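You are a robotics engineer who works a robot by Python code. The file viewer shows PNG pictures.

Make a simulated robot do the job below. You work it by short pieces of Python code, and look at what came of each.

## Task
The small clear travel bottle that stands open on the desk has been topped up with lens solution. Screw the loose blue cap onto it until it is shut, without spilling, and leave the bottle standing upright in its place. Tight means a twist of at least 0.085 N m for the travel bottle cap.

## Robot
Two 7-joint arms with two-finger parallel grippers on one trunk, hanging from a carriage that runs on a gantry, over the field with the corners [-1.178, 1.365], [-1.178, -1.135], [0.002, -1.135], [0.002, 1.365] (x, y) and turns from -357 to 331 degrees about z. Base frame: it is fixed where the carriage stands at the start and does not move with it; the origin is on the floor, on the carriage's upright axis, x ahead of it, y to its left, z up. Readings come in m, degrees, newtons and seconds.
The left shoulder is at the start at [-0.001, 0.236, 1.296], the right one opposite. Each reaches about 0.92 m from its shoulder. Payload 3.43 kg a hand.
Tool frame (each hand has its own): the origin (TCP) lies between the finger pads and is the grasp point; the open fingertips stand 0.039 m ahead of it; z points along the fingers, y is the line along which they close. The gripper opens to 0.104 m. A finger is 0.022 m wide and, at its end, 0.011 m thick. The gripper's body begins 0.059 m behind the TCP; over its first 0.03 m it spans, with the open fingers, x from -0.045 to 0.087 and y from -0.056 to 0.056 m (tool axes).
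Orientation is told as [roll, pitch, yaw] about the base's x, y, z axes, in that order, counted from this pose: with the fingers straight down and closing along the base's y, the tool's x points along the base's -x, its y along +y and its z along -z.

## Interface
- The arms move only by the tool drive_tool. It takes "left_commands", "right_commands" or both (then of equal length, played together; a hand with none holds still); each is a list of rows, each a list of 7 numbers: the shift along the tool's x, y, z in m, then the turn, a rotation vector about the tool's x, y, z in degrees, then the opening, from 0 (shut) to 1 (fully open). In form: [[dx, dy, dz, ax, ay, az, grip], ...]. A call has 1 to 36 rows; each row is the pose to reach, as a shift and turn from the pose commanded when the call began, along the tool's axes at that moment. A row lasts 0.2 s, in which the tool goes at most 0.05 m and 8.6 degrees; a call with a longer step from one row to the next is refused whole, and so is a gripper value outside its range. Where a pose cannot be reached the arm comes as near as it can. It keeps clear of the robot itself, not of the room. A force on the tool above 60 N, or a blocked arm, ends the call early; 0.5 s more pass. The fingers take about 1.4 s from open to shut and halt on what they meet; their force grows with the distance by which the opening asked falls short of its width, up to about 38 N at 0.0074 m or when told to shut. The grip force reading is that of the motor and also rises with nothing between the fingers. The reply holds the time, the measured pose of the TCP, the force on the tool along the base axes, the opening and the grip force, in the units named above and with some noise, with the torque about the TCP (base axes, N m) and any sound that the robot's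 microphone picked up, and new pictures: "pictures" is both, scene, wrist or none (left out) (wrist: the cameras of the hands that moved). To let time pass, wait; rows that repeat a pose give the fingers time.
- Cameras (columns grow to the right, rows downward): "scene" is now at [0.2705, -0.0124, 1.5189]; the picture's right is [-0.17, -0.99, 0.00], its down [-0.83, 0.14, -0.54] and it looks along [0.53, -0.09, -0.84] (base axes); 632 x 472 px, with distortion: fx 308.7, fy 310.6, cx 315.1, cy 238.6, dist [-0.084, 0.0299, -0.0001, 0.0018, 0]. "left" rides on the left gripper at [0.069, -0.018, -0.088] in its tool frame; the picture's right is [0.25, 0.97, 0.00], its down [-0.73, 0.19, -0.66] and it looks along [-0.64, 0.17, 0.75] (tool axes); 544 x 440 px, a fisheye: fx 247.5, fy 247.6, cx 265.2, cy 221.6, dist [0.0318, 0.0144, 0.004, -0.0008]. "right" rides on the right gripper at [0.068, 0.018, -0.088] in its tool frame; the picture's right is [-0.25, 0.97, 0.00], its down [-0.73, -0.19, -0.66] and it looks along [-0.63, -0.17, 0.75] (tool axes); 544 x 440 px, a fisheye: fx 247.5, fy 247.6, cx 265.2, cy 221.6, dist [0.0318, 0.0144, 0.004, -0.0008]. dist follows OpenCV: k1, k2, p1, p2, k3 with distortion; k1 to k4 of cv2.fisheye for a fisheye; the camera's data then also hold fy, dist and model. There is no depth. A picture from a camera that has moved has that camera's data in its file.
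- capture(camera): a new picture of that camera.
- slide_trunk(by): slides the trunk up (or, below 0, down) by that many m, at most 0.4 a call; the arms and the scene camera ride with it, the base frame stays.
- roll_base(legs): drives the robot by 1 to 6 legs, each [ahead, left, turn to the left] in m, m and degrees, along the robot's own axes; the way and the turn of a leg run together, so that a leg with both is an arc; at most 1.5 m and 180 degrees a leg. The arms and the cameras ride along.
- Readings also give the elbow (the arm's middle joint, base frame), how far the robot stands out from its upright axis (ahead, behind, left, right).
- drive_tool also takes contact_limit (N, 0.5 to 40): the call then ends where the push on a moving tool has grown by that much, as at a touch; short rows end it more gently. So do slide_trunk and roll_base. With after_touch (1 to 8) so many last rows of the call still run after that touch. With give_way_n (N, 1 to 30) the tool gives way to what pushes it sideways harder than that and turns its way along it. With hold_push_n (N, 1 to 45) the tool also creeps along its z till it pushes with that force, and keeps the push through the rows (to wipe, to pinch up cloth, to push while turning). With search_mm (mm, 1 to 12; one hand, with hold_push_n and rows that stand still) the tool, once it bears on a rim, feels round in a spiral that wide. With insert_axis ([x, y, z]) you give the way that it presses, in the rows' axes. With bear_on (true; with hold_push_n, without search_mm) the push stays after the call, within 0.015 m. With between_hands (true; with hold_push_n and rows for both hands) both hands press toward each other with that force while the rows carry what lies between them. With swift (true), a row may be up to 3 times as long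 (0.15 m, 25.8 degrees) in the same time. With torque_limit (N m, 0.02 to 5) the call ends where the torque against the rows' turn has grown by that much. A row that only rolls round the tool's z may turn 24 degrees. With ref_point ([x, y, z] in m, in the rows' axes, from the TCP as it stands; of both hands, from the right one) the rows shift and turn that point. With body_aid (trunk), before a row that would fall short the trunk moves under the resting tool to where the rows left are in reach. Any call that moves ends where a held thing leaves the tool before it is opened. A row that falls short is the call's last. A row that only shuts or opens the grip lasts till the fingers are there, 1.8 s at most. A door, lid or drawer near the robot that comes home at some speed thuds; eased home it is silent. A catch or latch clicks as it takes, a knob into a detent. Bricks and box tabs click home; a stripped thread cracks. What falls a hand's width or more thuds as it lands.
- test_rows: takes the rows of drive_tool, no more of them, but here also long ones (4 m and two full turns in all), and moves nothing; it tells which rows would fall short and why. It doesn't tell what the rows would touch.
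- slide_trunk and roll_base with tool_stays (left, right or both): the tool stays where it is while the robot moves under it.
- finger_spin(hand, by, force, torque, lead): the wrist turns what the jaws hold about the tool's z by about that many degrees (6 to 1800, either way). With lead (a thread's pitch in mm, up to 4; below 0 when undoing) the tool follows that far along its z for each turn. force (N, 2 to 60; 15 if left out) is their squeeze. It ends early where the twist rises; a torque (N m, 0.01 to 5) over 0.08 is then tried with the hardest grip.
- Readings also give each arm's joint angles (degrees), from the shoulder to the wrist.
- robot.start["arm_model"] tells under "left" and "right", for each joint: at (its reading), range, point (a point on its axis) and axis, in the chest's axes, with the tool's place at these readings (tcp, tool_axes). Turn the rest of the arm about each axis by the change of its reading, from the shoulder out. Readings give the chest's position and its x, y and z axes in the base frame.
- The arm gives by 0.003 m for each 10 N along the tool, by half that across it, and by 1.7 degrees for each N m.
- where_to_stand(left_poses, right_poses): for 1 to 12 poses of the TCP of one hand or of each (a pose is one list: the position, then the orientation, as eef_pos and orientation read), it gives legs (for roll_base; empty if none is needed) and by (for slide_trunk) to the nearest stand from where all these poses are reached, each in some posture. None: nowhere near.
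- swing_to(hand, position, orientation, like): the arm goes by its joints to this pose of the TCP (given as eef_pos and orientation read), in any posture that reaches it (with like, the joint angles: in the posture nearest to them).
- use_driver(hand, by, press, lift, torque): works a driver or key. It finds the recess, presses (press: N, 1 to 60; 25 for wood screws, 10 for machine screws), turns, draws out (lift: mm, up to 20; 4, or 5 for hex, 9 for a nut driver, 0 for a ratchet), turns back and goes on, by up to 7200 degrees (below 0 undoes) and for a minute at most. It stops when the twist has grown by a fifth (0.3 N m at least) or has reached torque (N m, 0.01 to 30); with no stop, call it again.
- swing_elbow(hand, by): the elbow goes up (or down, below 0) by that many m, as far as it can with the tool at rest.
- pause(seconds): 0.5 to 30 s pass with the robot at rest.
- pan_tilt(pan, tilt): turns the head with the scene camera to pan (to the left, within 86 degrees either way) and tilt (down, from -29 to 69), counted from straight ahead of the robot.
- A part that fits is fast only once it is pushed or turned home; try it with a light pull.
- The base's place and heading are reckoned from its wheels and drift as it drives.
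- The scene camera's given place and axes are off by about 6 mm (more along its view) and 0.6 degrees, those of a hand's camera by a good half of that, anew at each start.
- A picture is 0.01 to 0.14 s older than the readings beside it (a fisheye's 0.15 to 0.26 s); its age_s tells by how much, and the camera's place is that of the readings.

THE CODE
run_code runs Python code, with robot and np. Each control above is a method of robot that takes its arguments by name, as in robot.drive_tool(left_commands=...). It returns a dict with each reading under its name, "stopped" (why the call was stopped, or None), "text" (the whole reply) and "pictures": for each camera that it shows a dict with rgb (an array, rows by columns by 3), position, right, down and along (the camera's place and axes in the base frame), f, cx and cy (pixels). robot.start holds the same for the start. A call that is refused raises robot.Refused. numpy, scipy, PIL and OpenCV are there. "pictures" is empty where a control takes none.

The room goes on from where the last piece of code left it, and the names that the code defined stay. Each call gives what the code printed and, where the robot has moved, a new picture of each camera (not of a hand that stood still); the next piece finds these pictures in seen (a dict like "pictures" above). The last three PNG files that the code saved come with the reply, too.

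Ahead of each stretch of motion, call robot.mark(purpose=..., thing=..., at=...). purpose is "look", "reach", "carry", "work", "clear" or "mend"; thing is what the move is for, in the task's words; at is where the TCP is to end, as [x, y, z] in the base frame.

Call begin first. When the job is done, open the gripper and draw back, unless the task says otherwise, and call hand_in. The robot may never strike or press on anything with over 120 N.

Request:
begin()

```text
The code runs in /workdir/runs/start0.
clock: 0.0
left_eef_pos: [0.4628, 0.1112, 1.0691]
left_orientation: [0.1, 0.1, 0.0]
left_force: [0.2, 0.3, -0.1]
left_moment: [-0.03, -0.01, 0.02]
left_gripper_width: 0.1039
left_grasp_force: 0.0
left_joint angles: [-15.1, -12.5, 90.3, 40.2, 105.9, 163.8, 121.0]
left_elbow: [0.1252, 0.2027, 1.1416]
right_eef_pos: [0.3296, -0.2326, 1.0343]
right_orientation: [0.0, 0.0, 0.0]
right_force: [0.1, -1.3, -0.8]
right_moment: [-0.01, 0.0, -0.04]
right_gripper_width: 0.1041
right_grasp_force: 0.2
right_joint angles: [-0.4, -61.2, 95.1, 84.2, 105.8, 163.9, 106.3]
right_elbow: [-0.021, -0.2374, 1.1053]
trunk travel left (down, up): [-0.31, 0.33]
robot x, y, heading: [-0.0015, 0.0001, -0.1]
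stands out: [0.527, 0.214, 0.323, 0.307]
chest position: [-0.0009, -0.0001, 1.2967]
chest axes: [[1.0, 0.0, 0.0], [0.0, 1.0, 0.0], [0.0, 0.0, 1.0]]
head pan, tilt: [-9.8, 57.5]
at 0 s; pictures: scene, right, left
```

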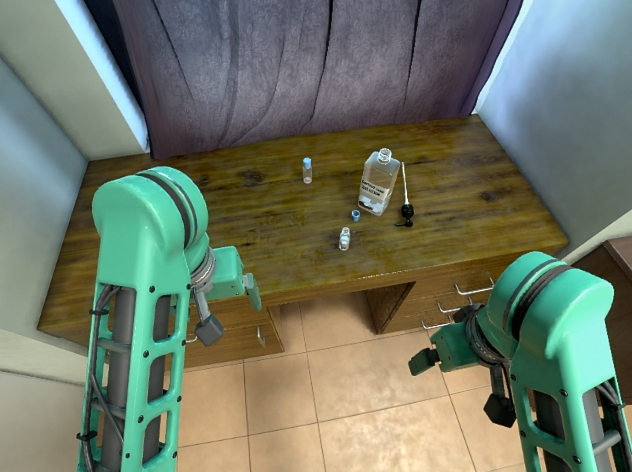

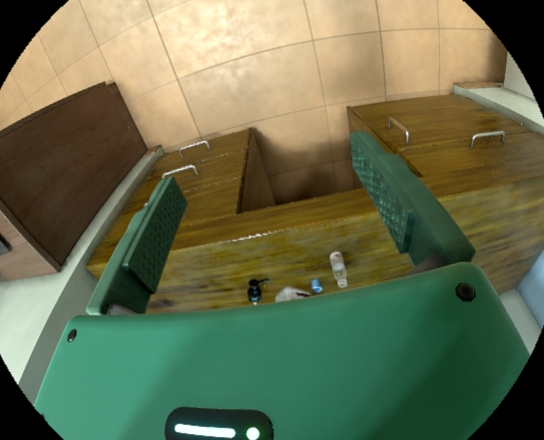

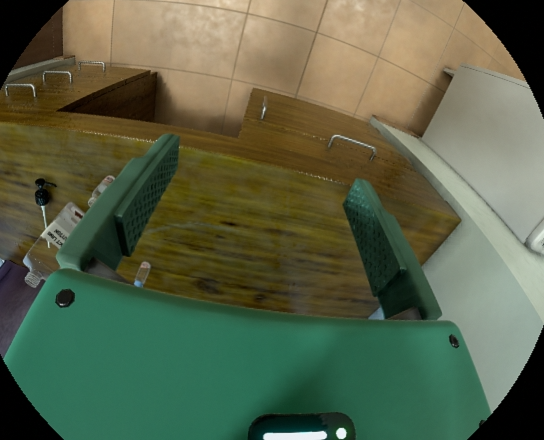

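```python
import cv2, json
from PIL import Image
print(robot.start.keys())
P=robot.start['pictures']
for k,v in P.items():
    print(k,{a:(b if a!='rgb' else b.shape) for a,b in v.items()})
def crop(p,box,s,name):
    im=Image.fromarray(p['rgb']).crop(box)
    im=im.resize((im.width*s,im.height*s),Image.BICUBIC); im.save(name)
crop(P['scene'],(290,135,430,265),7,'a.png')
crop(P['right'],(230,235,370,315),7,'b.png')
crop(P['left'],(0,160,170,300),6,'c.png')
print(robot.start['arm_model'])
```

```text
dict_keys(['stopped', 'text', 'clock', 'left_eef_pos', 'left_orientation', 'left_force', 'left_moment', 'left_gripper_width', 'left_grasp_force', 'left_joint angles', 'left_elbow', 'right_eef_pos', 'right_orientation', 'right_force', 'right_moment', 'right_gripper_width', 'right_grasp_force', 'right_joint angles', 'right_elbow', 'trunk travel left (down, up)', 'robot x, y, heading', 'stands out', 'chest position', 'chest axes', 'head pan, tilt', 'pictures', 'arm_model'])
scene {'position': array([ 0.2705, -0.0124,  1.5189]), 'right': array([-0.17  , -0.9855,  0.    ]), 'down': array([-0.8309,  0.1433, -0.5377]), 'along': array([ 0.5299, -0.0914, -0.8431]), 'f': 308.7, 'cx': 315.1, 'cy': 238.6, 'fy': 310.6, 'dist': array([-0.084 ,  0.0299, -0.0001,  0.0018,  0.    ]), 'model': 'radial', 'age_s': 0.031, 'rgb': (472, 632, 3)}
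right {'position': array([ 0.2596, -0.2137,  1.1228]), 'right': array([ 2.540e-01,  9.672e-01, -5.000e-04]), 'down': array([ 0.7285, -0.191 ,  0.6578]), 'along': array([ 0.6362, -0.1676, -0.7531]), 'f': 247.5, 'cx': 265.2, 'cy': 221.6, 'fy': 247.6, 'dist': array([ 0.0318,  0.0144,  0.004 , -0.0008]), 'model': 'fisheye', 'age_s': 0.18, 'rgb': (440, 544, 3)}
left {'position': array([0.3956, 0.0924, 1.1567]), 'right': array([-2.516e-01,  9.678e-01,  4.000e-04]), 'down': array([0.7286, 0.1892, 0.6583]), 'along': array([ 0.6371,  0.1659, -0.7528]), 'f': 247.5, 'cx': 265.2, 'cy': 221.6, 'fy': 247.6, 'dist': array([ 0.0318,  0.0144,  0.004 , -0.0008]), 'model': 'fisheye', 'age_s': 0.203, 'rgb': (440, 544, 3)}
{'left': {'at': [-15.1, -12.53, 90.32, 40.23, 105.89, 163.79, 120.98], 'range': [[-107.0, 107.0], [-66.0, 124.0], [-26.0, 95.0], [2.0, 147.0], [-164.0, 164.0], [-164.0, 164.0], [-172.0, 172.0]], 'point': [[0.0, 0.2359, 0.1028], [0.0, 0.2359, 0.0], [-0.0339, 0.245, -0.1578], [0.1264, 0.2018, -0.1554], [0.2461, 0.1695, -0.1319], [0.4644, 0.1106, -0.0115], [0.4644, 0.1106, -0.0815]], 'axis': [[0.0, 0.0, 1.0], [-0.2604, -0.9655, 0.0], [-0.2604, -0.9655, 0.0], [-0.2604, -0.9655, 0.0], [-0.8523, 0.2299, -0.4698], [-0.7423, 0.4457, 0.5002], [0.0, -0.0001, 1.0]], 'slides': [False, False, False, False, False, False, False], 'tcp': [0.4644, 0.1107, -0.226], 'tool_axes': [[-1.0, 0.0001, 0.0001], [0.0001, 1.0, 0.0001], [0.0, 0.0001, -1.0]]}, 'right': {'at': [-0.44, -61.21, 95.11, 84.19, 105.82, 163.86, 106.27], 'range': [[-107.0, 107.0], [-66.0, 124.0], [-26.0, 95.0], [2.0, 147.0], [-164.0, 164.0], [-164.0, 164.0], [-172.0, 172.0]], 'point': [[0.0, -0.2359, 0.1028], [0.0, -0.2359, 0.0], [-0.1417, -0.237, -0.0779], [-0.0204, -0.2361, -0.1911], [0.1036, -0.2351, -0.1675], [0.3295, -0.2334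, -0.0469], [0.3296, -0.2334, -0.1169]], 'axis': [[0.0, 0.0, -1.0], [0.0078, -1.0, 0.0], [0.0078, -1.0, 0.0], [0.0078, -1.0, 0.0], [0.8821, 0.0068, 0.471], [0.8317, 0.2426, -0.4993], [0.001, 0.0, -1.0]], 'slides': [False, False, False, False, False, False, False], 'tcp': [0.3297, -0.2333, -0.2613], 'tool_axes': [[-1.0, 0.0001, -0.001], [0.0001, 1.0, 0.0], [0.001, 0.0, -1.0]]}}
at 0 s; pictures: a.png, b.png, c.png
```

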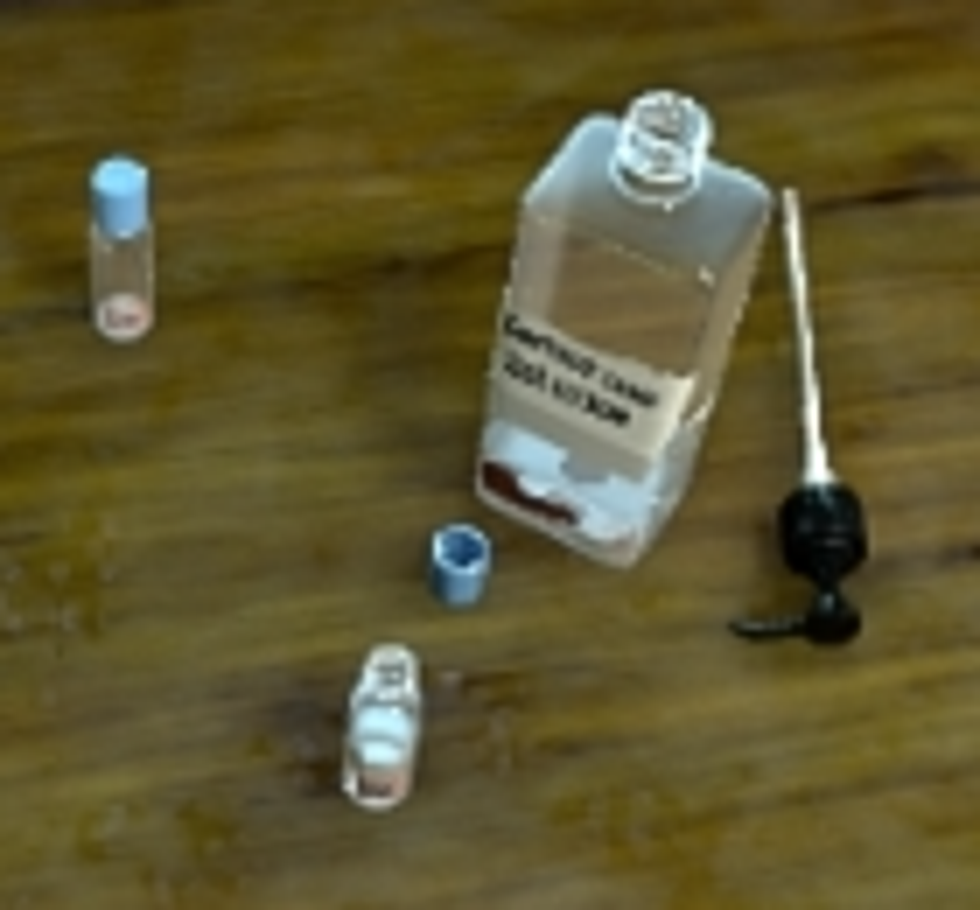

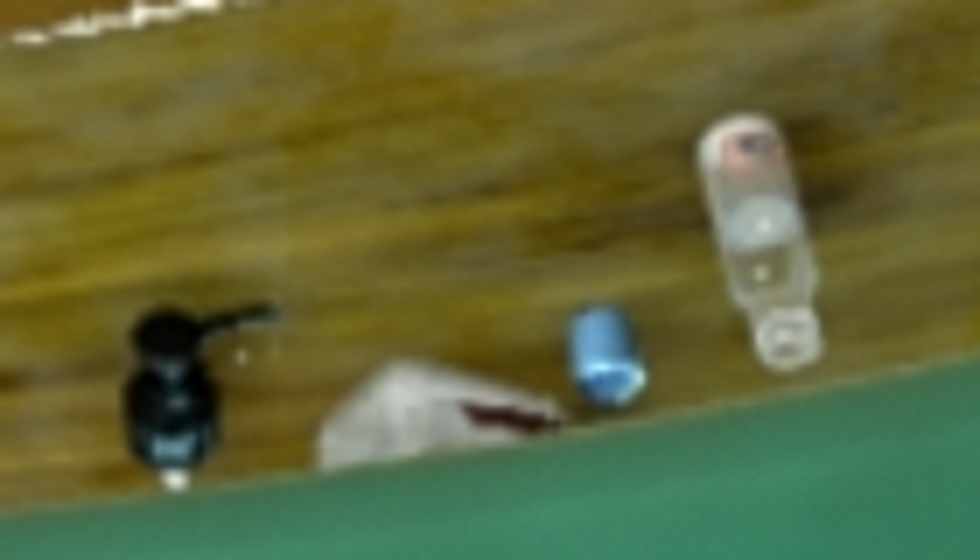

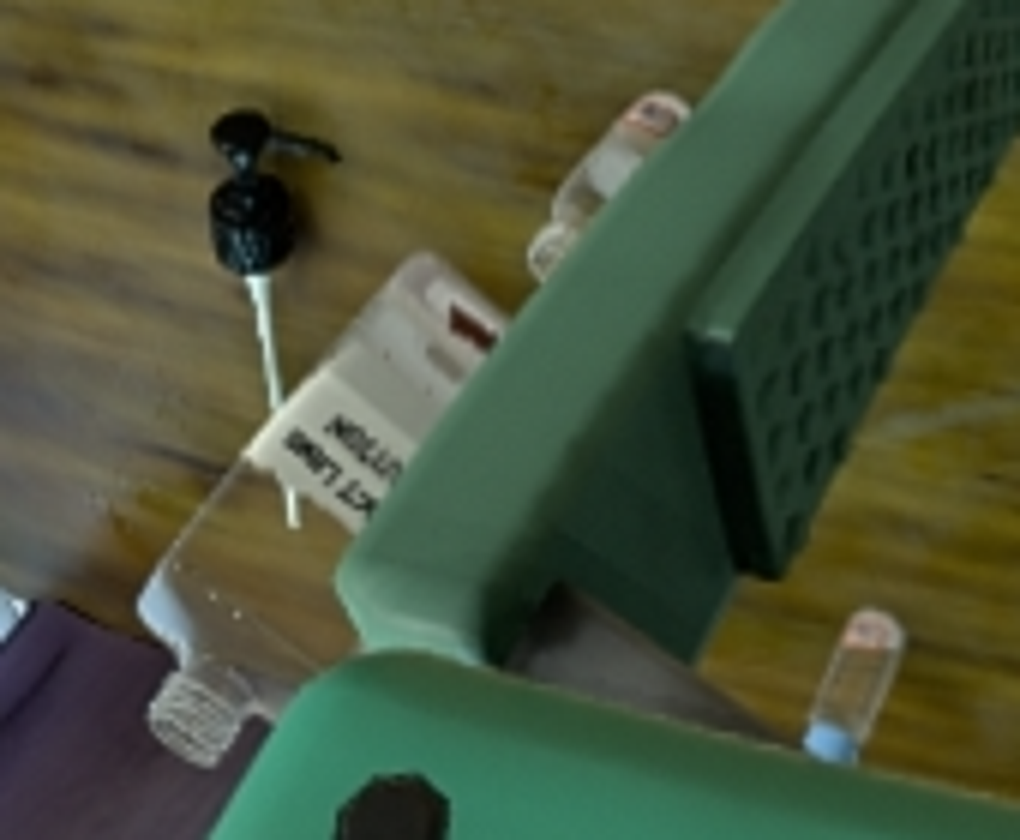

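```python
from scipy.spatial.transform import Rotation as Rot
def KD(p): return np.array([[p['f'],0,p['cx']],[0,p['fy'],p['cy']],[0,0,1.]]),np.array(p['dist'],float)
def Rc(p): return np.array([p['right'],p['down'],p['along']]).T
def ray(p,uv):
    K,D=KD(p); pt=np.array([[uv]],float)
    n=(cv2.fisheye.undistortPoints(pt,K,D) if p['model']=='fisheye' else cv2.undistortPoints(pt,K,D))[0,0]
    d=Rc(p)@np.array([n[0],n[1],1]); return np.array(p['position']),d/np.linalg.norm(d)
def proj(p,X):
    K,D=KD(p); X=np.atleast_2d(X).astype(float); c=(X-p['position'])@Rc(p)
    if p['model']=='fisheye': return cv2.fisheye.projectPoints(c[None],np.zeros(3),np.zeros(3),K,D)[0][0]
    return cv2.projectPoints(c,np.zeros(3),np.zeros(3),K,D)[0][:,0]
def tri(obs):
    A=np.zeros((3,3));b=np.zeros(3);rs=[ray(p,uv) for p,uv in obs]
    for o,d in rs:
        M=np.eye(3)-np.outer(d,d);A+=M;b+=M@o
    X=np.linalg.solve(A,b)
    return X.round(4),[round(float(np.linalg.norm(np.cross(X-o,d))),4) for o,d in rs]
def onz(p,uv,z):
    o,d=ray(p,uv);return (o+d*(z-o[2])/d[2]).round(4)
def px(box,s,x,y): return (box[0]+(x+.5)/s-.5,box[1]+(y+.5)/s-.5)
a=lambda x,y:(P['scene'],px((290,135),7,x,y))
b=lambda x,y:(P['right'],px((230,235),7,x,y))
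c=lambda x,y:(P['left'],px((0,160),6,x,y))
print('bottle top',tri([a(391,668),b(789,342),c(556,255)]))
print('bottle bottom',tri([a(377,780),b(742,148),c(660,118)]))
print('cap top',tri([a(461,545),b(613,380)]))
print('cap bot',tri([a(459,585),b(598,325)]))
print('pump head',tri([a(830,620),b(166,335),c(240,135)]))
print('pump nozzle',tri([a(733,627),b(272,312),c(338,157)]))
print('pump tube end',tri([a(789,190),c(294,525)]))
print('big top',tri([a(665,120),c(185,738)]))
print('other bottom',tri([a(124,315),c(872,632)]))
```

```text
bottle top (array([ 0.7097, -0.1673,  0.8341]), [0.0049, 0.0028, 0.0049])
bottle bottom (array([ 0.7054, -0.167 ,  0.7597]), [0.0046, 0.0024, 0.0048])
cap top (array([ 0.8025, -0.2236,  0.7813]), [0.0038, 0.0038])
cap bot (array([ 0.7986, -0.225 ,  0.7583]), [0.0029, 0.0029])
pump head (array([ 0.747 , -0.3754,  0.7653]), [0.0042, 0.0028, 0.0047])
pump nozzle (array([ 0.7618, -0.3395,  0.7498]), [0.0037, 0.0031, 0.0049])
pump tube end (array([ 1.0052, -0.4493,  0.7614]), [0.0018, 0.0018])
big top (array([ 0.8542, -0.3003,  0.9608]), [0.0022, 0.0022])
other bottom (array([ 0.9954, -0.1111,  0.743 ]), [0.0009, 0.0009])
at 0 s; pictures: none, as the robot has not moved
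```

```python
def avg(cam,n=8):
    ps=[robot.capture(camera=cam)['pictures'][cam] for _ in range(n)]
    p=dict(ps[-1]); p['rgb']=np.mean([q['rgb'].astype(float) for q in ps],0).round().astype(np.uint8)
    for k in ['position','right','down','along']: p[k]=np.mean([q[k] for q in ps],0)
    return p
S0=avg('scene');R0=avg('right');L0=avg('left')
crop(S0,(330,195,375,260),14,'a.png')
crop(R0,(300,245,360,300),16,'b.png')
crop(S0,(200,100,600,340),3,'c.png')
for n,uv in dict(e1=(262,294),e2=(400,271),e3=(567,245),bigFL=px((290,135),7,477,495),bigFR=px((290,135),7,622,570),bigBR=px((290,135),7,688,490)).items():
    print(n,onz(S0,uv,0.755))
```

```text
e1 [0.6041 0.0729 0.755 ]
e2 [ 0.6065 -0.3087  0.755 ]
e3 [ 0.5988 -0.8404  0.755 ]
bigFL [ 0.85   -0.2488  0.755 ]
bigFR [ 0.7985 -0.3019  0.755 ]
bigBR [ 0.8368 -0.3441  0.755 ]
at 0 s; pictures: a.png, b.png, c.png
```

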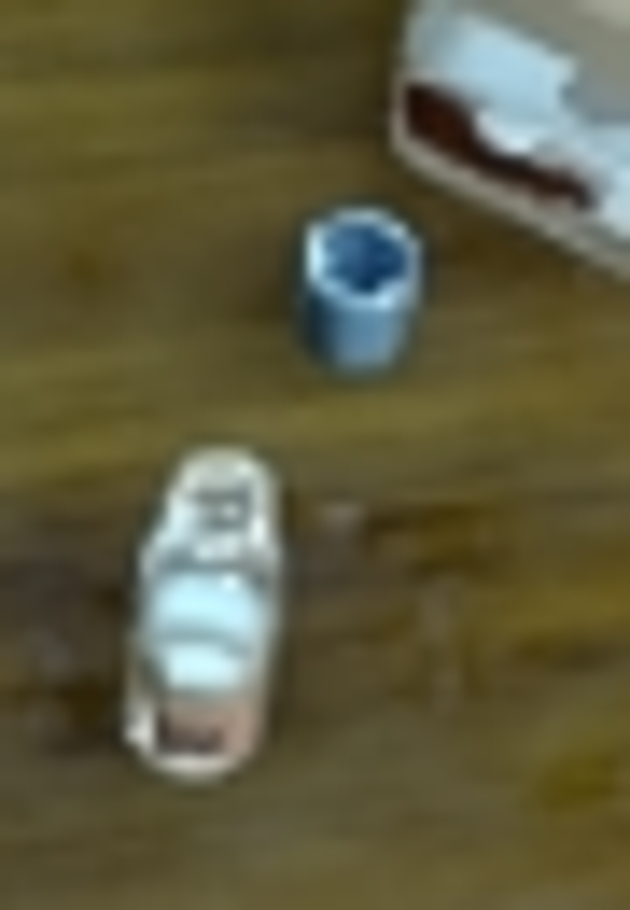

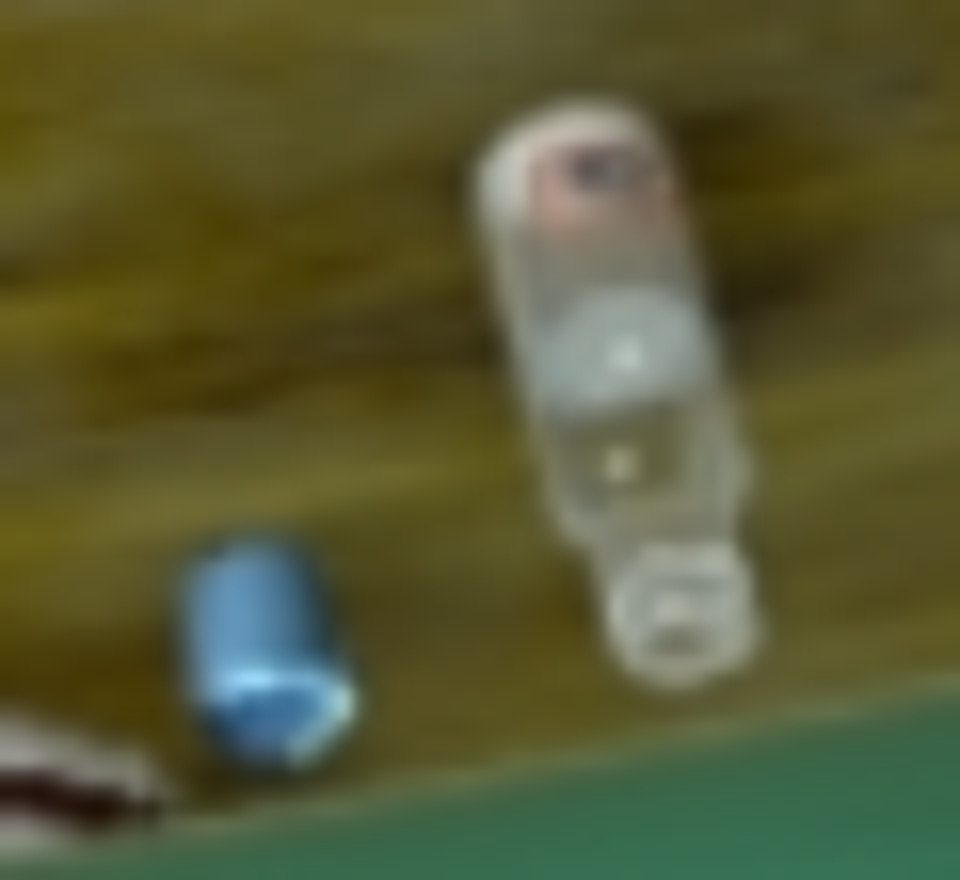

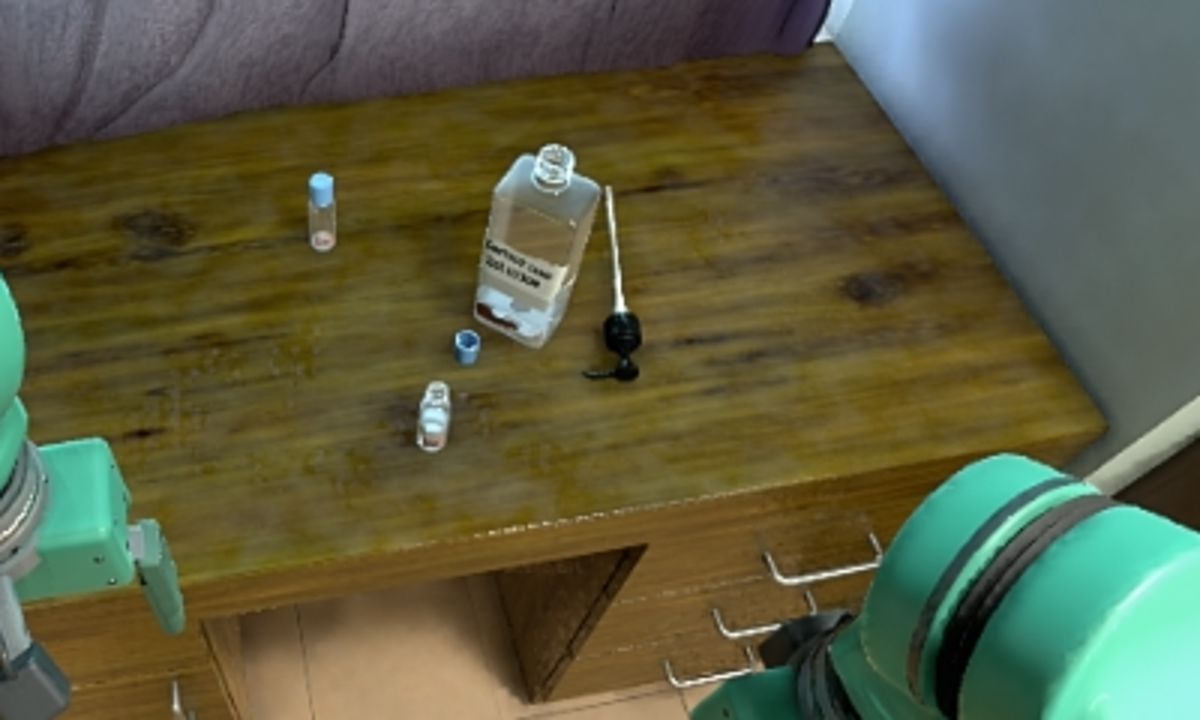

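```python
from scipy.optimize import least_squares
AM=robot.start['arm_model']
D0=np.diag([-1.,1,-1])
def R_of(o): return Rot.from_euler('xyz',o,degrees=True).as_matrix()@D0
def o_of(R): return Rot.from_matrix(R@D0).as_euler('xyz',degrees=True)
def Rz(d): return Rot.from_euler('z',d,degrees=True).as_matrix()
def fk(h,q,pts=False):
    m=AM[h];R=np.eye(3);t=np.zeros(3);J=[]
    for i in range(7):
        p=np.array(m['point'][i]);ax=np.array(m['axis'][i]);ax=ax/np.linalg.norm(ax)
        J.append(R@p+t)
        Ri=Rot.from_rotvec(ax*np.radians(q[i]-m['at'][i])).as_matrix()
        t=R@(p-Ri@p)+t;R=R@Ri
    T=R@np.array(m['tcp'])+t;A=R@np.array(m['tool_axes']).T
    return (T,A,J) if pts else (T,A)
def ik(h,p,R,stand,q0,w=2e-5):
    c,hd=stand;Rb=Rz(hd);pl=Rb.T@(np.array(p)-c);Rl=Rb.T@R
    lo,hi=np.array(AM[h]['range']).T;q0=np.clip(q0,lo+.5,hi-.5)
    def f(q):
        T,A=fk(h,q);return np.r_[T-pl,0.2*Rot.from_matrix(A@Rl.T).as_rotvec(),w*(q-q0)]
    s=least_squares(f,q0,bounds=(lo,hi));return s.x,np.linalg.norm(s.fun[:6])
def tiltR(phi,beta):  # fingers head along azimuth phi, beta from straight down, camera on top
    z=np.array([np.cos(np.radians(phi))*np.sin(np.radians(beta)),np.sin(np.radians(phi))*np.sin(np.radians(beta)),-np.cos(np.radians(beta))])
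    y=np.array([np.sin(np.radians(phi)),-np.cos(np.radians(phi)),0]);return np.array([np.cross(y,z),y,z]).T
print(tiltR(22,62).round(2),o_of(tiltR(22,62)))
print(proj(S0,L0['position']),proj(S0,R0['position']))
for h in AM: print(h,[np.round(j,3) for j in fk(h,AM[h]['at'],True)[2]])
cap=np.array([0.80,-0.223,0.755]);bot=np.array([0.707,-0.167,0.755])
Rp=tiltR(22,62);pp=cap+[0,0,0.022]-0.03*Rp[:,2]
Rh=tiltR(15,75);ph=bot+[0,0,0.03]-0.015*Rh[:,2]
for hd,y0,zc in [(-14,-0.24,1.02),(-14,-0.2,1.05),(-18,-0.2,1.02),(-10,-0.26,1.02),(0,-0.15,1.1),(-25,-0.2,1.1)]:
    st=(np.array([0,y0,zc]),hd)
    print(hd,y0,zc)
    for h,p,R in [('right',pp,Rp),('right',ph,Rh),('left',bot+[0,0,0.11],R_of([0,0,0])),('left',bot+[0,0,0.16],R_of([0,0,0]))]:
        q,e=ik(h,p,R,st,np.array(AM[h]['at']));print('  ',h,q.round(0),round(e,4))
```

```text
[[ 0.44  0.37  0.82]
 [ 0.18 -0.93  0.33]
 [ 0.88  0.   -0.47]] [   0.   62. -158.]
[[210.85128985 327.81516527]] [[486.72035347 404.83727642]]
left [array([0.   , 0.236, 0.103]), array([0.   , 0.236, 0.   ]), array([-0.034,  0.245, -0.158]), array([ 0.126,  0.202, -0.155]), array([ 0.246,  0.17 , -0.132]), array([ 0.464,  0.111, -0.012]), array([ 0.464,  0.111, -0.082])]
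right [array([ 0.   , -0.236,  0.103]), array([ 0.   , -0.236,  0.   ]), array([-0.142, -0.237, -0.078]), array([-0.02 , -0.236, -0.191]), array([ 0.104, -0.235, -0.168]), array([ 0.33 , -0.233, -0.047]), array([ 0.33 , -0.233, -0.117])]
-14 -0.24 1.02
   right [ -8.  77. -13.  32. 164. 164. 172.] 0.4291
   right [-12.  75. -13.  34. 164. 164. 172.] 0.436
   left [  1.  61.  29.  21. 123. 144. 136.] 0.0
   left [  1.  69.  26.  19. 118. 151. 131.] 0.0001
-14 -0.2 1.05
   right [ -5.  74. -13.  33. 164. 164. 172.] 0.4198
   right [ -9.  72. -13.  34. 164. 164. 172.] 0.4248
   left [ -3.  63.  23.  21. 129. 137. 145.] 0.0001
   left [ -3.  70.  21.  20. 124. 143. 141.] 0.0001
-18 -0.2 1.02
   right [ -9.  77. -13.  32. 164. 164. 172.] 0.4231
   right [-13.  75. -13.  33. 164. 164. 172.] 0.4259
   left [  1.  58.  32.  21. 121. 146. 138.] 0.0
   left [  1.  66.  30.  19. 115. 153. 132.] 0.0
-10 -0.26 1.02
   right [ -5.  77. -13.  32. 164. 164. 172.] 0.4293
   right [-10.  75. -13.  34. 164. 164. 172.] 0.4395
   left [ -2.  68.  22.  20. 126. 140. 138.] 0.0001
   left [ -2.  76.  17.  18. 122. 145. 134.] 0.0001
0 -0.15 1.1
   right [ 12.  69. -13.  34. 164. 164. 172.] 0.3861
   right [  8.  66. -13.  36. 164. 164. 172.] 0.398
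   left [-20.  88. -13.  19. 146. 106. 166.] 0.0307
   left [-20.  92. -13.  19. 144. 112. 163.] 0.0309
-25 -0.2 1.1
   right [-15.  71. -13.  35. 164. 164. 172.] 0.4465
   right [-19.  69. -13.  36. 164. 164. 172.] 0.4423
   left [  8.  39.  44.  27. 125. 141. 142.] 0.0
   left [  8.  43.  45.  25. 119. 150. 135.] 0.0
at 0 s; pictures: none, as the robot has not moved
```

```python
def iks(h,p,R,st,n=14,seed=0):
    rng=np.random.default_rng(seed);out=[]
    for i in range(n):
        q0=np.r_[0,50,20,25,rng.uniform(-150,150,3)]
        q,e=ik(h,p,R,st,q0)
        if e<0.002 and all(np.abs(q[4:]-o[4:]).max()>40 for o in out): out.append(q)
    return out
for hd,y0,zc in [(-14,-0.22,1.02),(-12,-0.23,1.02),(0,-0.15,1.1)]:
    st=(np.array([0,y0,zc]),hd);print(hd,y0,zc)
    for n,p,R in [('pick',pp,Rp),('hold',ph,Rh)]:
        for q in iks('right',p,R,st): print('  ',n,q.round(0))
print(robot.where_to_stand(right_poses=[list(pp)+list(o_of(Rp)),list(ph)+list(o_of(Rh))],left_poses=[list(bot+[0,0,0.11])+[0,0,0],list(bot+[0,0,0.16])+[0,0,0]]))
```

```text
-14 -0.22 1.02
   pick [-26.  56.  28.   2.  27. -30. 166.]
   hold [ -36.   27.   22.   54.   -6.  -33. -157.]
   hold [-36.  24.  29.  49. 157.  32.   7.]
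-12 -0.23 1.02
   pick [-26.  53.  32.   2.  25. -31. 169.]
   hold [ -36.   26.   22.   55.   -8.  -34. -154.]
   hold [-36.  23.  30.  49. 154.  33.  10.]
0 -0.15 1.1
   pick [ -8.  24.  50.  15.  35. -34. 159.]
   pick [  -8.   23.   47.   19. -164.   36.  -38.]
   hold [ -18.    9.   22.   68.   -0.  -28. -165.]
   hold [-18.  -4.  58.  37. 164.  19.   7.]
{'stopped': None, 'text': 'legs: None\nby: None', 'legs': None, 'by': None, 'pictures': {}}
at 0 s; pictures: scene
```

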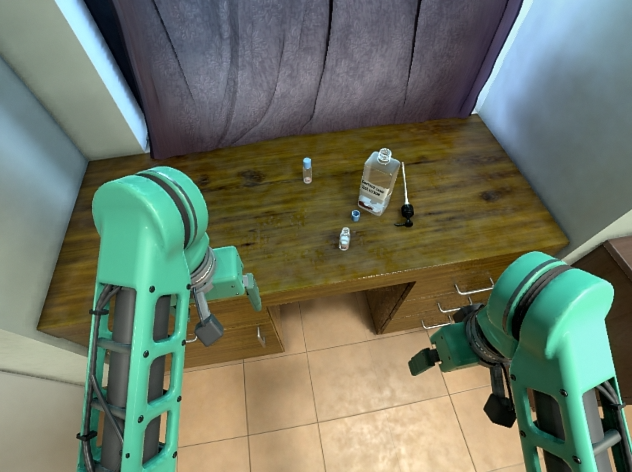

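```python
def pose(p,R): return [float(x) for x in list(p)+list(o_of(R))]
def W(**k):
    r=robot.where_to_stand(**k);return r['legs'],r['by']
for beta in (62,66):
    Rp=tiltR(24,beta);pp=cap+[0,0,0.022]-0.031*Rp[:,2]
    print(beta,'pick',W(right_poses=[pose(pp,Rp)]))
    print(beta,'both',W(right_poses=[pose(pp,Rp)],left_poses=[pose(bot+[0,0,0.11],R_of([0,0,0]))]))
print('screw',W(left_poses=[pose(bot+[0,0,0.11],R_of([0,0,0])),pose(bot+[0,0,0.15],R_of([0,0,0]))]))
Rh=tiltR(40,78);ph=bot+[0,0,0.038]-0.025*Rh[:,2]
print('screw+hold',W(right_poses=[pose(ph,Rh)],left_poses=[pose(bot+[0,0,0.11],R_of([0,0,0])),pose(bot+[0,0,0.15],R_of([0,0,0]))]))
```

```text
62 pick ([[0.0, 0.0, 15.0]], -0.3)
62 both (None, None)
66 pick ([[0.0, 0.0, 15.0]], -0.3)
66 both (None, None)
screw ([[0.0, -0.075, 0.0], [0.0, 0.0, -60.0]], -0.1)
screw+hold (None, None)
at 0 s; pictures: scene
```

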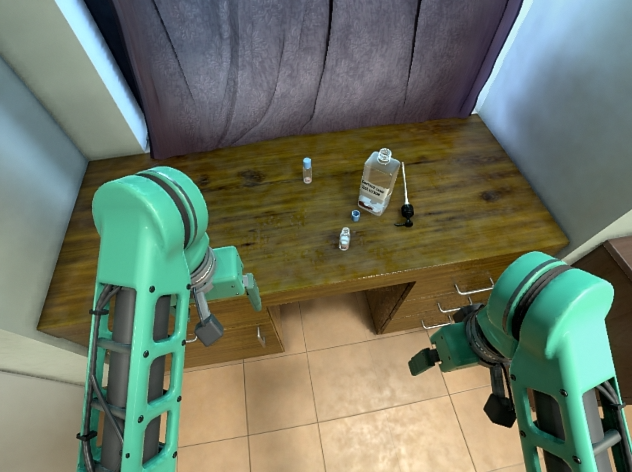

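```python
st0=robot.start
def rel(p0,R0,p,R,g):
    return [float(x) for x in np.r_[R0.T@(np.array(p)-p0),Rot.from_matrix(R0.T@R).as_rotvec(degrees=True),g]]
pL=np.array(st0['left_eef_pos']);RL=R_of(st0['left_orientation'])
rows=[rel(pL,RL,[x,0.2,0.98],RL,1) for x in np.arange(0.5,0.76,0.02)]
print(robot.test_rows(left_commands=rows)['text'])
pR=np.array(st0['right_eef_pos']);RR=R_of(st0['right_orientation'])
rows=[rel(pR,RR,[x,-0.236,0.98],RR,1) for x in np.arange(0.5,0.76,0.02)]
print(robot.test_rows(right_commands=rows))
```

```text
left hand would fall short: row 11, 12, 13 (row 11: the arm is stretched; short by 0.004 m and 0.0 degrees; no clear posture reaches the last pose from here; it does with the tool turned by [0.0, -30.0, 0.0] degrees about the base axes; with body_aid the robot looks for a place from which the rows are in reach)
{'stopped': None, 'text': 'right hand would fall short: row 12, 13 (row 12: the arm is stretched; short by 0.021 m and 0.0 degrees; no clear posture reaches the last pose from here; it does with the tool turned by [0.0, -30.0, 0.0] degrees about the base axes; with body_aid the robot looks for a place from which the rows are in reach)', 'right hand would fall short': 'row 12, 13 (row 12: the arm is stretched; short by 0.021 m and 0.0 degrees; no clear posture reaches the last pose from here; it does with the tool turned by [0.0, -30.0, 0.0] degrees about the base axes; with body_aid the robot looks for a place from which the rows are in reach)', 'pictures': {}}
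at 0 s; pictures: scene
```

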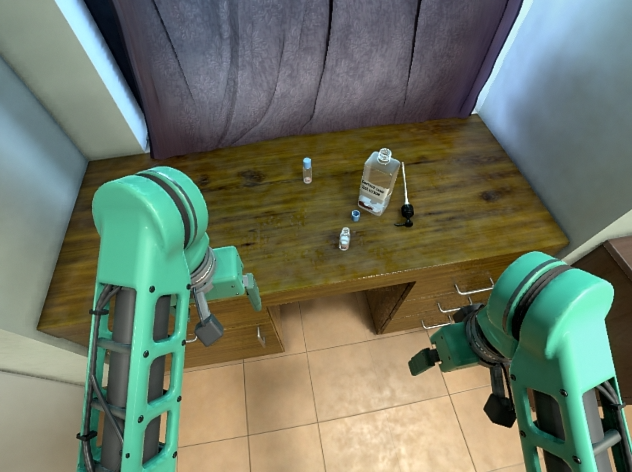

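```python
def handover(C,az,pitch,rho,beta,sgn=1):
    Rg=tiltR(az,90+pitch)@Rz(-(180+rho))     # rolled the way the last joint has room
    a=np.cos(np.radians(beta))*Rg[:,2]-np.sin(np.radians(beta))*Rg[:,0]   # open end -> closed end
    z=-a;x=sgn*Rg[:,1];Rl=np.array([x,np.cross(z,x),z]).T
    return Rg,Rl,a
beta=64
Rp=tiltR(23,beta);pp=cap+[0,0,0.022]-0.031*Rp[:,2]
Rh=tiltR(40,78);ph=bot+[0,0,0.038]-0.025*Rh[:,2]
C=np.array([0.69,-0.25,0.92])
Rg,Rl,a_=handover(C,45,12,20,beta)
print(a_,Rg[:,1],o_of(Rl))
if Rl[0,0]>0: Rg,Rl,a_=handover(C,45,12,20,beta,-1)
print(o_of(Rl))
def wd(h,p,R,st):
    sh=st[0]+Rz(st[1])@np.array([0,0.236 if h=='left' else -0.236,0]);return np.linalg.norm(p-0.2145*R[:,2]-sh).round(3)
for hd,y0,zc in [(-13,-0.23,1.02),(-15,-0.20,1.02),(-15,-0.20,1.0),(-17,-0.17,1.02),(-15,-0.18,1.04),(0,-0.12,1.1),(-22,-0.2,1.1)]:
    st=(np.array([0,y0,zc]),hd);print(hd,y0,zc)
    for n,h,p,R,q0 in [('pick','right',pp,Rp,[0,45,30,20,50,-30,140]),('give','right',C-0.031*Rg[:,2],Rg,[0,20,40,40,110,-50,-100]),('hold','right',ph,Rh,[0,20,40,40,80,-40,110]),
        ('take','left',C+0.035*a_,Rl,[0,50,30,30,120,130,120]),('hover','left',bot+[0,0,0.14],R_of([0,0,0]),[0,50,30,30,120,130,120]),('screw','left',bot+[0,0,0.105],R_of([0,0,0]),[0,50,30,30,120,130,120])]:
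        q,e=ik(h,p,R,st,np.array(q0,float));print('  ',n,q.round(0),round(e,4),wd(h,p,R,st))
```

```text
[-0.03833519  0.39640208  0.9172763 ] [-0.61418067  0.71474538 -0.33454618] [-13.25430215 -19.54494391 -49.32753376]
[-13.25430215 -19.54494391 -49.32753376]
-13 -0.23 1.02
   pick [-26.  51.  30.   8.  28. -31. 165.] 0.0 0.681
   give [-17.  14.  46.  43. 105. -46. -91.] 0.0 0.594
   hold [-27.  20.  46.  30.  64. -37. 133.] 0.0 0.624
   take [ -1.  62.  32.  26. 147. 143.  96.] 0.0 0.658
   hover [ -1.  69.  22.  21. 121. 147. 135.] 0.0 0.681
   screw [ -1.  64.  22.  24. 123. 143. 138.] 0.0 0.677
-15 -0.2 1.02
   pick [-25.  52.  28.   8.  34. -32. 160.] 0.0 0.682
   give [-16.  17.  45.  41. 107. -50. -91.] 0.0 0.601
   hold [-26.  21.  45.  31.  68. -40. 131.] 0.0 0.625
   take [ -1.  62.  32.  28. 148. 142.  99.] 0.0 0.657
   hover [ -2.  69.  22.  21. 121. 147. 137.] 0.0 0.681
   screw [ -2.  64.  22.  24. 123. 144. 140.] 0.0 0.677
-15 -0.2 1.0
   pick [-25.  51.  31.   9.  32. -35. 162.] 0.0 0.678
   give [-16.  17.  47.  41. 105. -50. -87.] 0.0 0.596
   hold [-26.  21.  47.  31.  66. -42. 135.] 0.0 0.619
   take [ -1.  65.  31.  26. 147. 143.  98.] 0.0 0.662
   hover [ -2.  72.  21.  19. 119. 148. 136.] 0.0 0.684
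   screw [ -2.  67.  22.  23. 122. 146. 138.] 0.0 0.679
-17 -0.17 1.02
   pick [-24.  54.  26.   9.  39. -33. 155.] 0.0 0.685
   give [-15.  19.  43.  40. 109. -54. -90.] 0.0 0.609
   hold [-24.  22.  43.  31.  71. -43. 129.] 0.0 0.627
   take [ -2.  62.  31.  28. 148. 141. 102.] 0.0 0.658
   hover [ -2.  69.  21.  22. 121. 147. 140.] 0.0 0.682
   screw [ -2.  65.  21.  25. 123. 144. 143.] 0.0 0.678
-15 -0.18 1.04
   pick [-24.  51.  27.   9.  38. -31. 155.] 0.0 0.683
   give [-14.  17.  43.  41. 110. -53. -93.] 0.0 0.606
   hold [-24.  20.  43.  32.  72. -41. 127.] 0.0 0.627
   take [ -3.  61.  29.  29. 150. 138. 103.] 0.0 0.66
   hover [ -3.  69.  18.  23. 124. 143. 142.] 0.0 0.684
   screw [ -3.  65.  18.  25. 127. 139. 145.] 0.0 0.682
0 -0.12 1.1
   pick [ -4.  21.  44.  25.  42. -37. 153.] 0.0 0.636
   give [  7.   1.  44.  52. 115. -60. -93.] 0.0 0.573
   hold [ -4.   2.  46.  45.  78. -45. 123.] 0.0 0.588
   take [-22.  89. -13.  27. 164. 108. 119.] 0.0209 0.733
   hover [-22.  91. -13.  19. 146. 107. 168.] 0.0378 0.762
   screw [-22.  88. -13.  19. 148. 103. 169.] 0.0381 0.762
-22 -0.2 1.1
   pick [-31.  72. -13.  19.  44. -21. 142.] 0.0199 0.727
   give [ -22.   28.   30.   33.  120.  -54. -106.] 0.0 0.651
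   hold [-31.  36.  22.  26.  85. -36. 108.] 0.0 0.675
   take [  6.  41.  39.  40. 148. 142.  99.] 0.0 0.618
   hover [  5.  47.  34.  32. 120. 148. 137.] 0.0 0.646
   screw [  5.  45.  30.  35. 124. 143. 141.] 0.0 0.646
at 0 s; pictures: none, as the robot has not moved
```

```python
from scipy.spatial.transform import Slerp
from scipy.interpolate import PchipInterpolator
last=robot.start
def show(r,hs=('left','right')):
    global last;last=r
    print('t',r.get('clock'),'stopped:',r['stopped'])
    for h in hs:
        if h+'_eef_pos' in r: print(' ',h,r[h+'_eef_pos'],r[h+'_orientation'],'F',r[h+'_force'],'M',r[h+'_moment'],'w',r[h+'_gripper_width'],'gf',r[h+'_grasp_force'],'q',r[h+'_joint angles'])
    for k in r:
        if k not in robot.start and k!='pictures': print('  *',k,r[k])
def cur(h): return np.array(last[h+'_eef_pos']),R_of(last[h+'_orientation'])
robot.mark(purpose='reach',thing='blue cap',at=[0.773,-0.235,0.79])
r=robot.roll_base(legs=[[0,-0.185,0],[0,0,-16]]);show(r);print(r['text'])
S1=avg('scene')
```

```text
t 2.5 stopped: None
  left [0.4757, -0.2062, 1.0707] [0.2, -0.1, -16.2] F [-0.3, -0.5, 0.1] M [0.02, -0.01, 0.04] w 0.1039 gf 0.0 q [-15.1, -12.5, 90.4, 40.2, 105.8, 163.8, 121.0]
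  right [0.2498, -0.4984, 1.0355] [0.0, -0.2, -16.3] F [-0.7, -1.0, 0.3] M [-0.02, 0.0, 0.02] w 0.1041 gf 0.1 q [-0.4, -61.2, 95.1, 84.2, 105.9, 163.9, 106.3]
clock: 2.5
left_eef_pos: [0.4757, -0.2062, 1.0707]
left_orientation: [0.2, -0.1, -16.2]
left_force: [-0.3, -0.5, 0.1]
left_moment: [0.02, -0.01, 0.04]
left_gripper_width: 0.1039
left_grasp_force: 0.0
left_joint angles: [-15.1, -12.5, 90.4, 40.2, 105.8, 163.8, 121.0]
left_elbow: [0.1736, -0.0251, 1.1414]
right_eef_pos: [0.2498, -0.4984, 1.0355]
right_orientation: [0.0, -0.2, -16.3]
right_force: [-0.7, -1.0, 0.3]
right_moment: [-0.02, 0.0, 0.02]
right_gripper_width: 0.1041
right_grasp_force: 0.1
right_joint angles: [-0.4, -61.2, 95.1, 84.2, 105.9, 163.9, 106.3]
right_elbow: [-0.0854, -0.4029, 1.1067]
trunk travel left (down, up): [-0.31, 0.33]
robot x, y, heading: [-0.0018, -0.1811, -16.2]
stands out: [0.527, 0.214, 0.323, 0.307]
chest position: [-0.001, -0.182, 1.2974]
chest axes: [[0.9599, -0.2804, 0.0], [0.2804, 0.9599, 0.0002], [-0.0001, -0.0002, 1.0]]
head pan, tilt: [-9.8, 57.5]
at 3 s; pictures: scene, right, left
```

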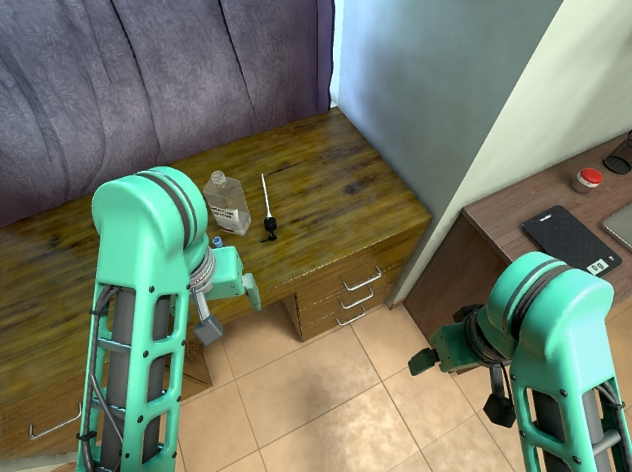

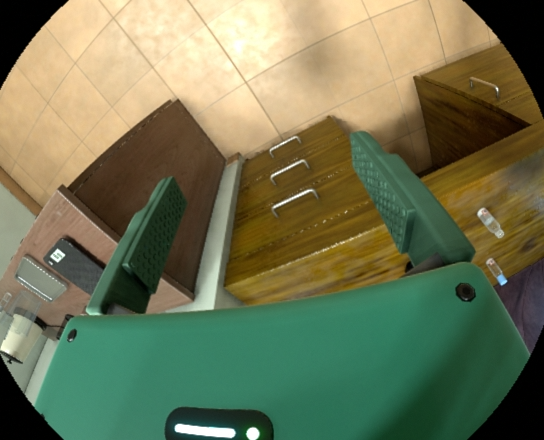

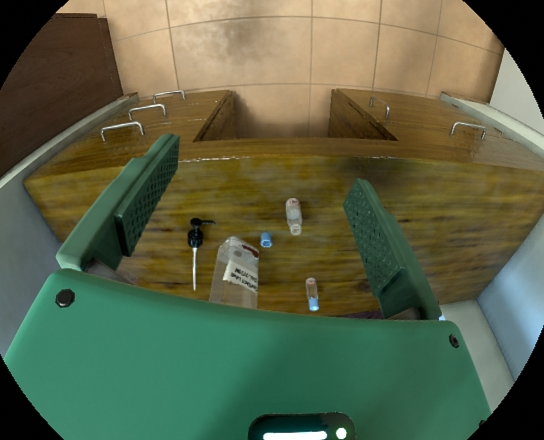

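```python
L1=avg('left');R1=avg('right')
crop(L1,(250,190,315,255),14,'a.png');crop(R1,(465,195,520,250),14,'b.png');crop(S1,(195,215,245,260),16,'c.png')
def path(p0,R0,wps,g0,dmax=0.04,amax=8.0,ease=True):
    """wps: list of (p,R,g). Smooth curve through them, sampled within the row limits."""
    ps=np.array([p0]+[w[0] for w in wps],float);Rs=[R0]+[w[1] for w in wps];gs=[g0]+[w[2] for w in wps]
    seg=[max(np.linalg.norm(ps[i+1]-ps[i])/dmax,np.degrees(Rot.from_matrix(Rs[i].T@Rs[i+1]).magnitude())/amax,1e-3) for i in range(len(wps))]
    t=np.r_[0,np.cumsum(seg)];fp=PchipInterpolator(t,ps);fr=Slerp(t,Rot.from_matrix(np.array(Rs)))
    n=int(np.ceil(t[-1]))+(1 if ease else 0)
    while True:
        w=np.ones(n)
        if ease and n>2: w[0]=w[-1]=0.5
        s=np.clip(np.cumsum(w)/w.sum()*t[-1],0,t[-1]);Pp=fp(s)
        if np.linalg.norm(np.diff(np.vstack([p0,Pp]),axis=0),axis=1).max()<=min(0.049,dmax*1.22):break
        n+=1
    return [(Pp[i],fr(s[i]).as_matrix(),float(np.interp(s[i],t,gs))) for i in range(n)]
def rows_of(p0,R0,pl): return [rel(p0,R0,p,R,g) for p,R,g in pl]
def sim(h,pl,st,q):
    q=np.array(q,float)
    for i,(p,R,g) in enumerate(pl):
        q,e=ik(h,p,R,st,q)
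        if i%3==0 or i==len(pl)-1 or e>0.001: print('   ',i,np.round(p,3),q.round(0),round(e,4))
    return q
C=np.array([0.69,-0.25,0.91]);Rg,Rl,a_=handover(C,45,10,25,beta)
if Rl[0,0]>0: Rg,Rl,a_=handover(C,45,10,25,beta,-1)
print(a_,o_of(Rl))
DZ=0.27
ready=np.array([0.675,-0.135,0.985])
p0,R0_=cur('left');plL=path(p0,R0_,[(ready+[0,0,DZ],Rl,0.45)],1.0)
sim('left',plL,(np.array(last['chest position']),-16.2),last['left_joint angles'])
print(robot.test_rows(left_commands=rows_of(p0,R0_,plL))['text'])
```

```text
[-0.06334723  0.47383724  0.87833103] [-14.99033928 -24.59476659 -49.62933827]
    0 [ 0.488 -0.202  1.082] [-14. -10.  90.  40. 108. 163. 119.] 0.0
    3 [ 0.563 -0.175  1.151] [ -4.   8.  83.  34. 122. 158. 105.] 0.0
    6 [ 0.638 -0.148  1.22 ] [  5.  33.  67.  27. 139. 153.  93.] 0.0
    8 [ 0.675 -0.135  1.255] [  9.  48.  55.  22. 149. 149.  88.] 0.0
every row is in reach
at 3 s; pictures: scene, a.png, b.png, c.png
```

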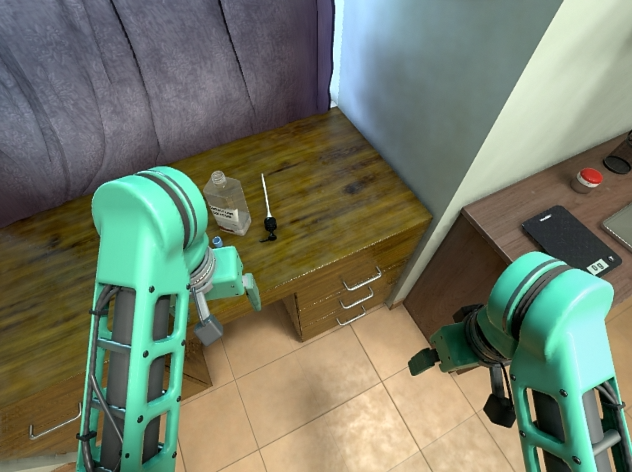

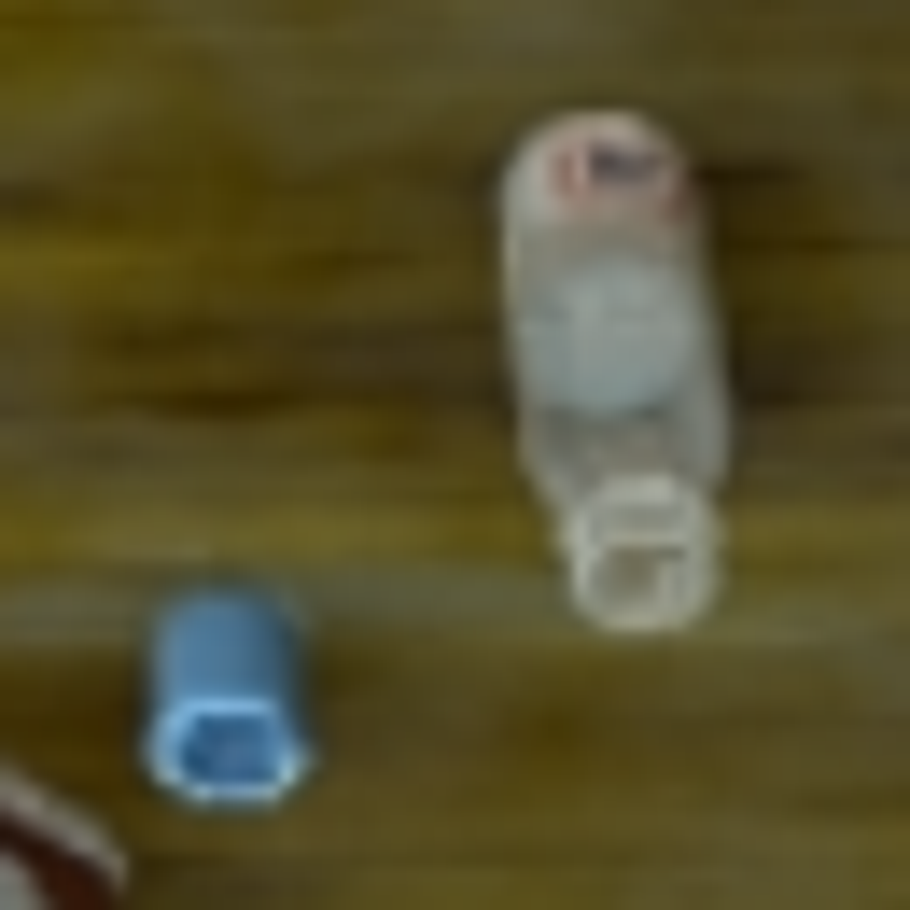

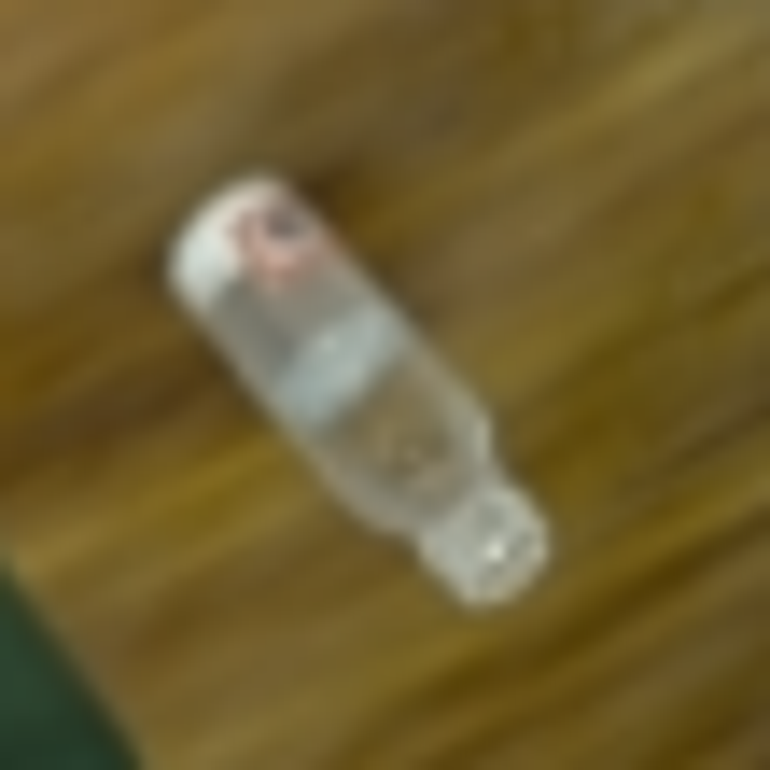

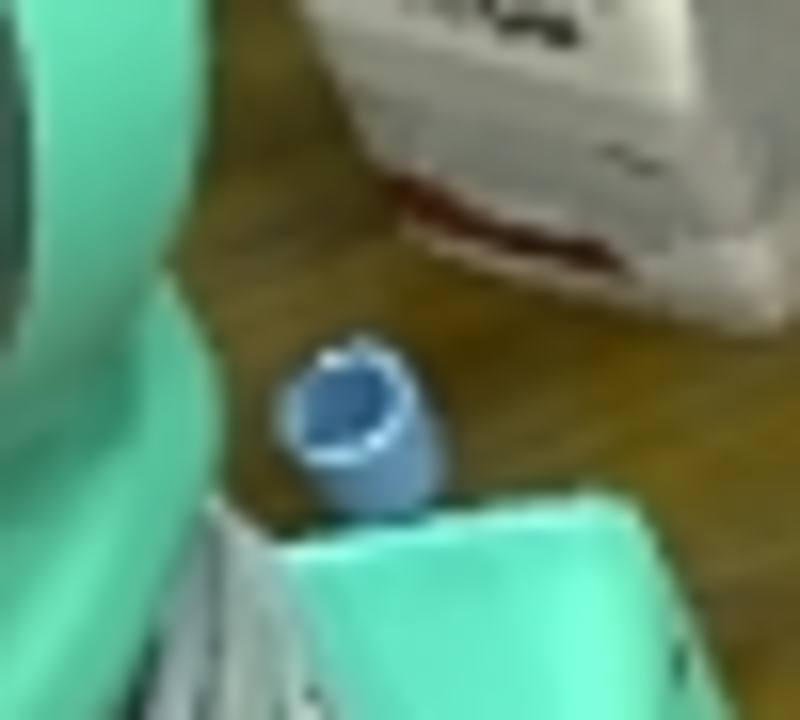

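```python
a=lambda x,y:(L1,px((250,190),14,x,y));b=lambda x,y:(R1,px((465,195),14,x,y));c=lambda x,y:(S1,px((195,215),16,x,y))
print('bottle top',tri([a(643,575),b(497,556)]),'bottom',tri([a(598,185),b(237,243)]),'cap top',tri([a(229,750),c(346,404)]))
r=robot.drive_tool(left_commands=rows_of(p0,R0_,plL));show(r,['left'])
Rp=tiltR(23,beta);pp=cap+[0,0,0.022]-0.031*Rp[:,2]
pre=pp-0.125*Rp[:,2]+[0,0,0.0]
st=(np.array(last['chest position']),-16.2)
q,e=ik('right',pre+[0,0,DZ],Rp,st,np.array([-25,20,50,35,35,-45,160.]));print(pre,q.round(0),e)
```

```text
bottle top (array([ 0.71  , -0.1569,  0.8347]), [0.0008, 0.0008]) bottom (array([ 0.7077, -0.1569,  0.7559]), [0.0005, 0.0005]) cap top (array([ 0.8151, -0.2166,  0.762 ]), [0.0035, 0.0035])
t 4.9 stopped: None
  left [0.6767, -0.1339, 1.2537] [-15.3, -24.8, -49.6] F [-0.4, -0.2, -0.4] M [-0.05, 0.0, -0.02] w 0.0463 gf 0.0 q [9.1, 47.9, 55.5, 20.2, 150.4, 147.7, 88.8]
  * left joints allow a turn about the tool's z of [260.0, -90.0]
[ 0.67093429 -0.27778514  0.8453859 ] [-22.  10.  62.  36.  36. -55. 172.] 8.605145395001746e-06
at 5 s; pictures: scene, left
```

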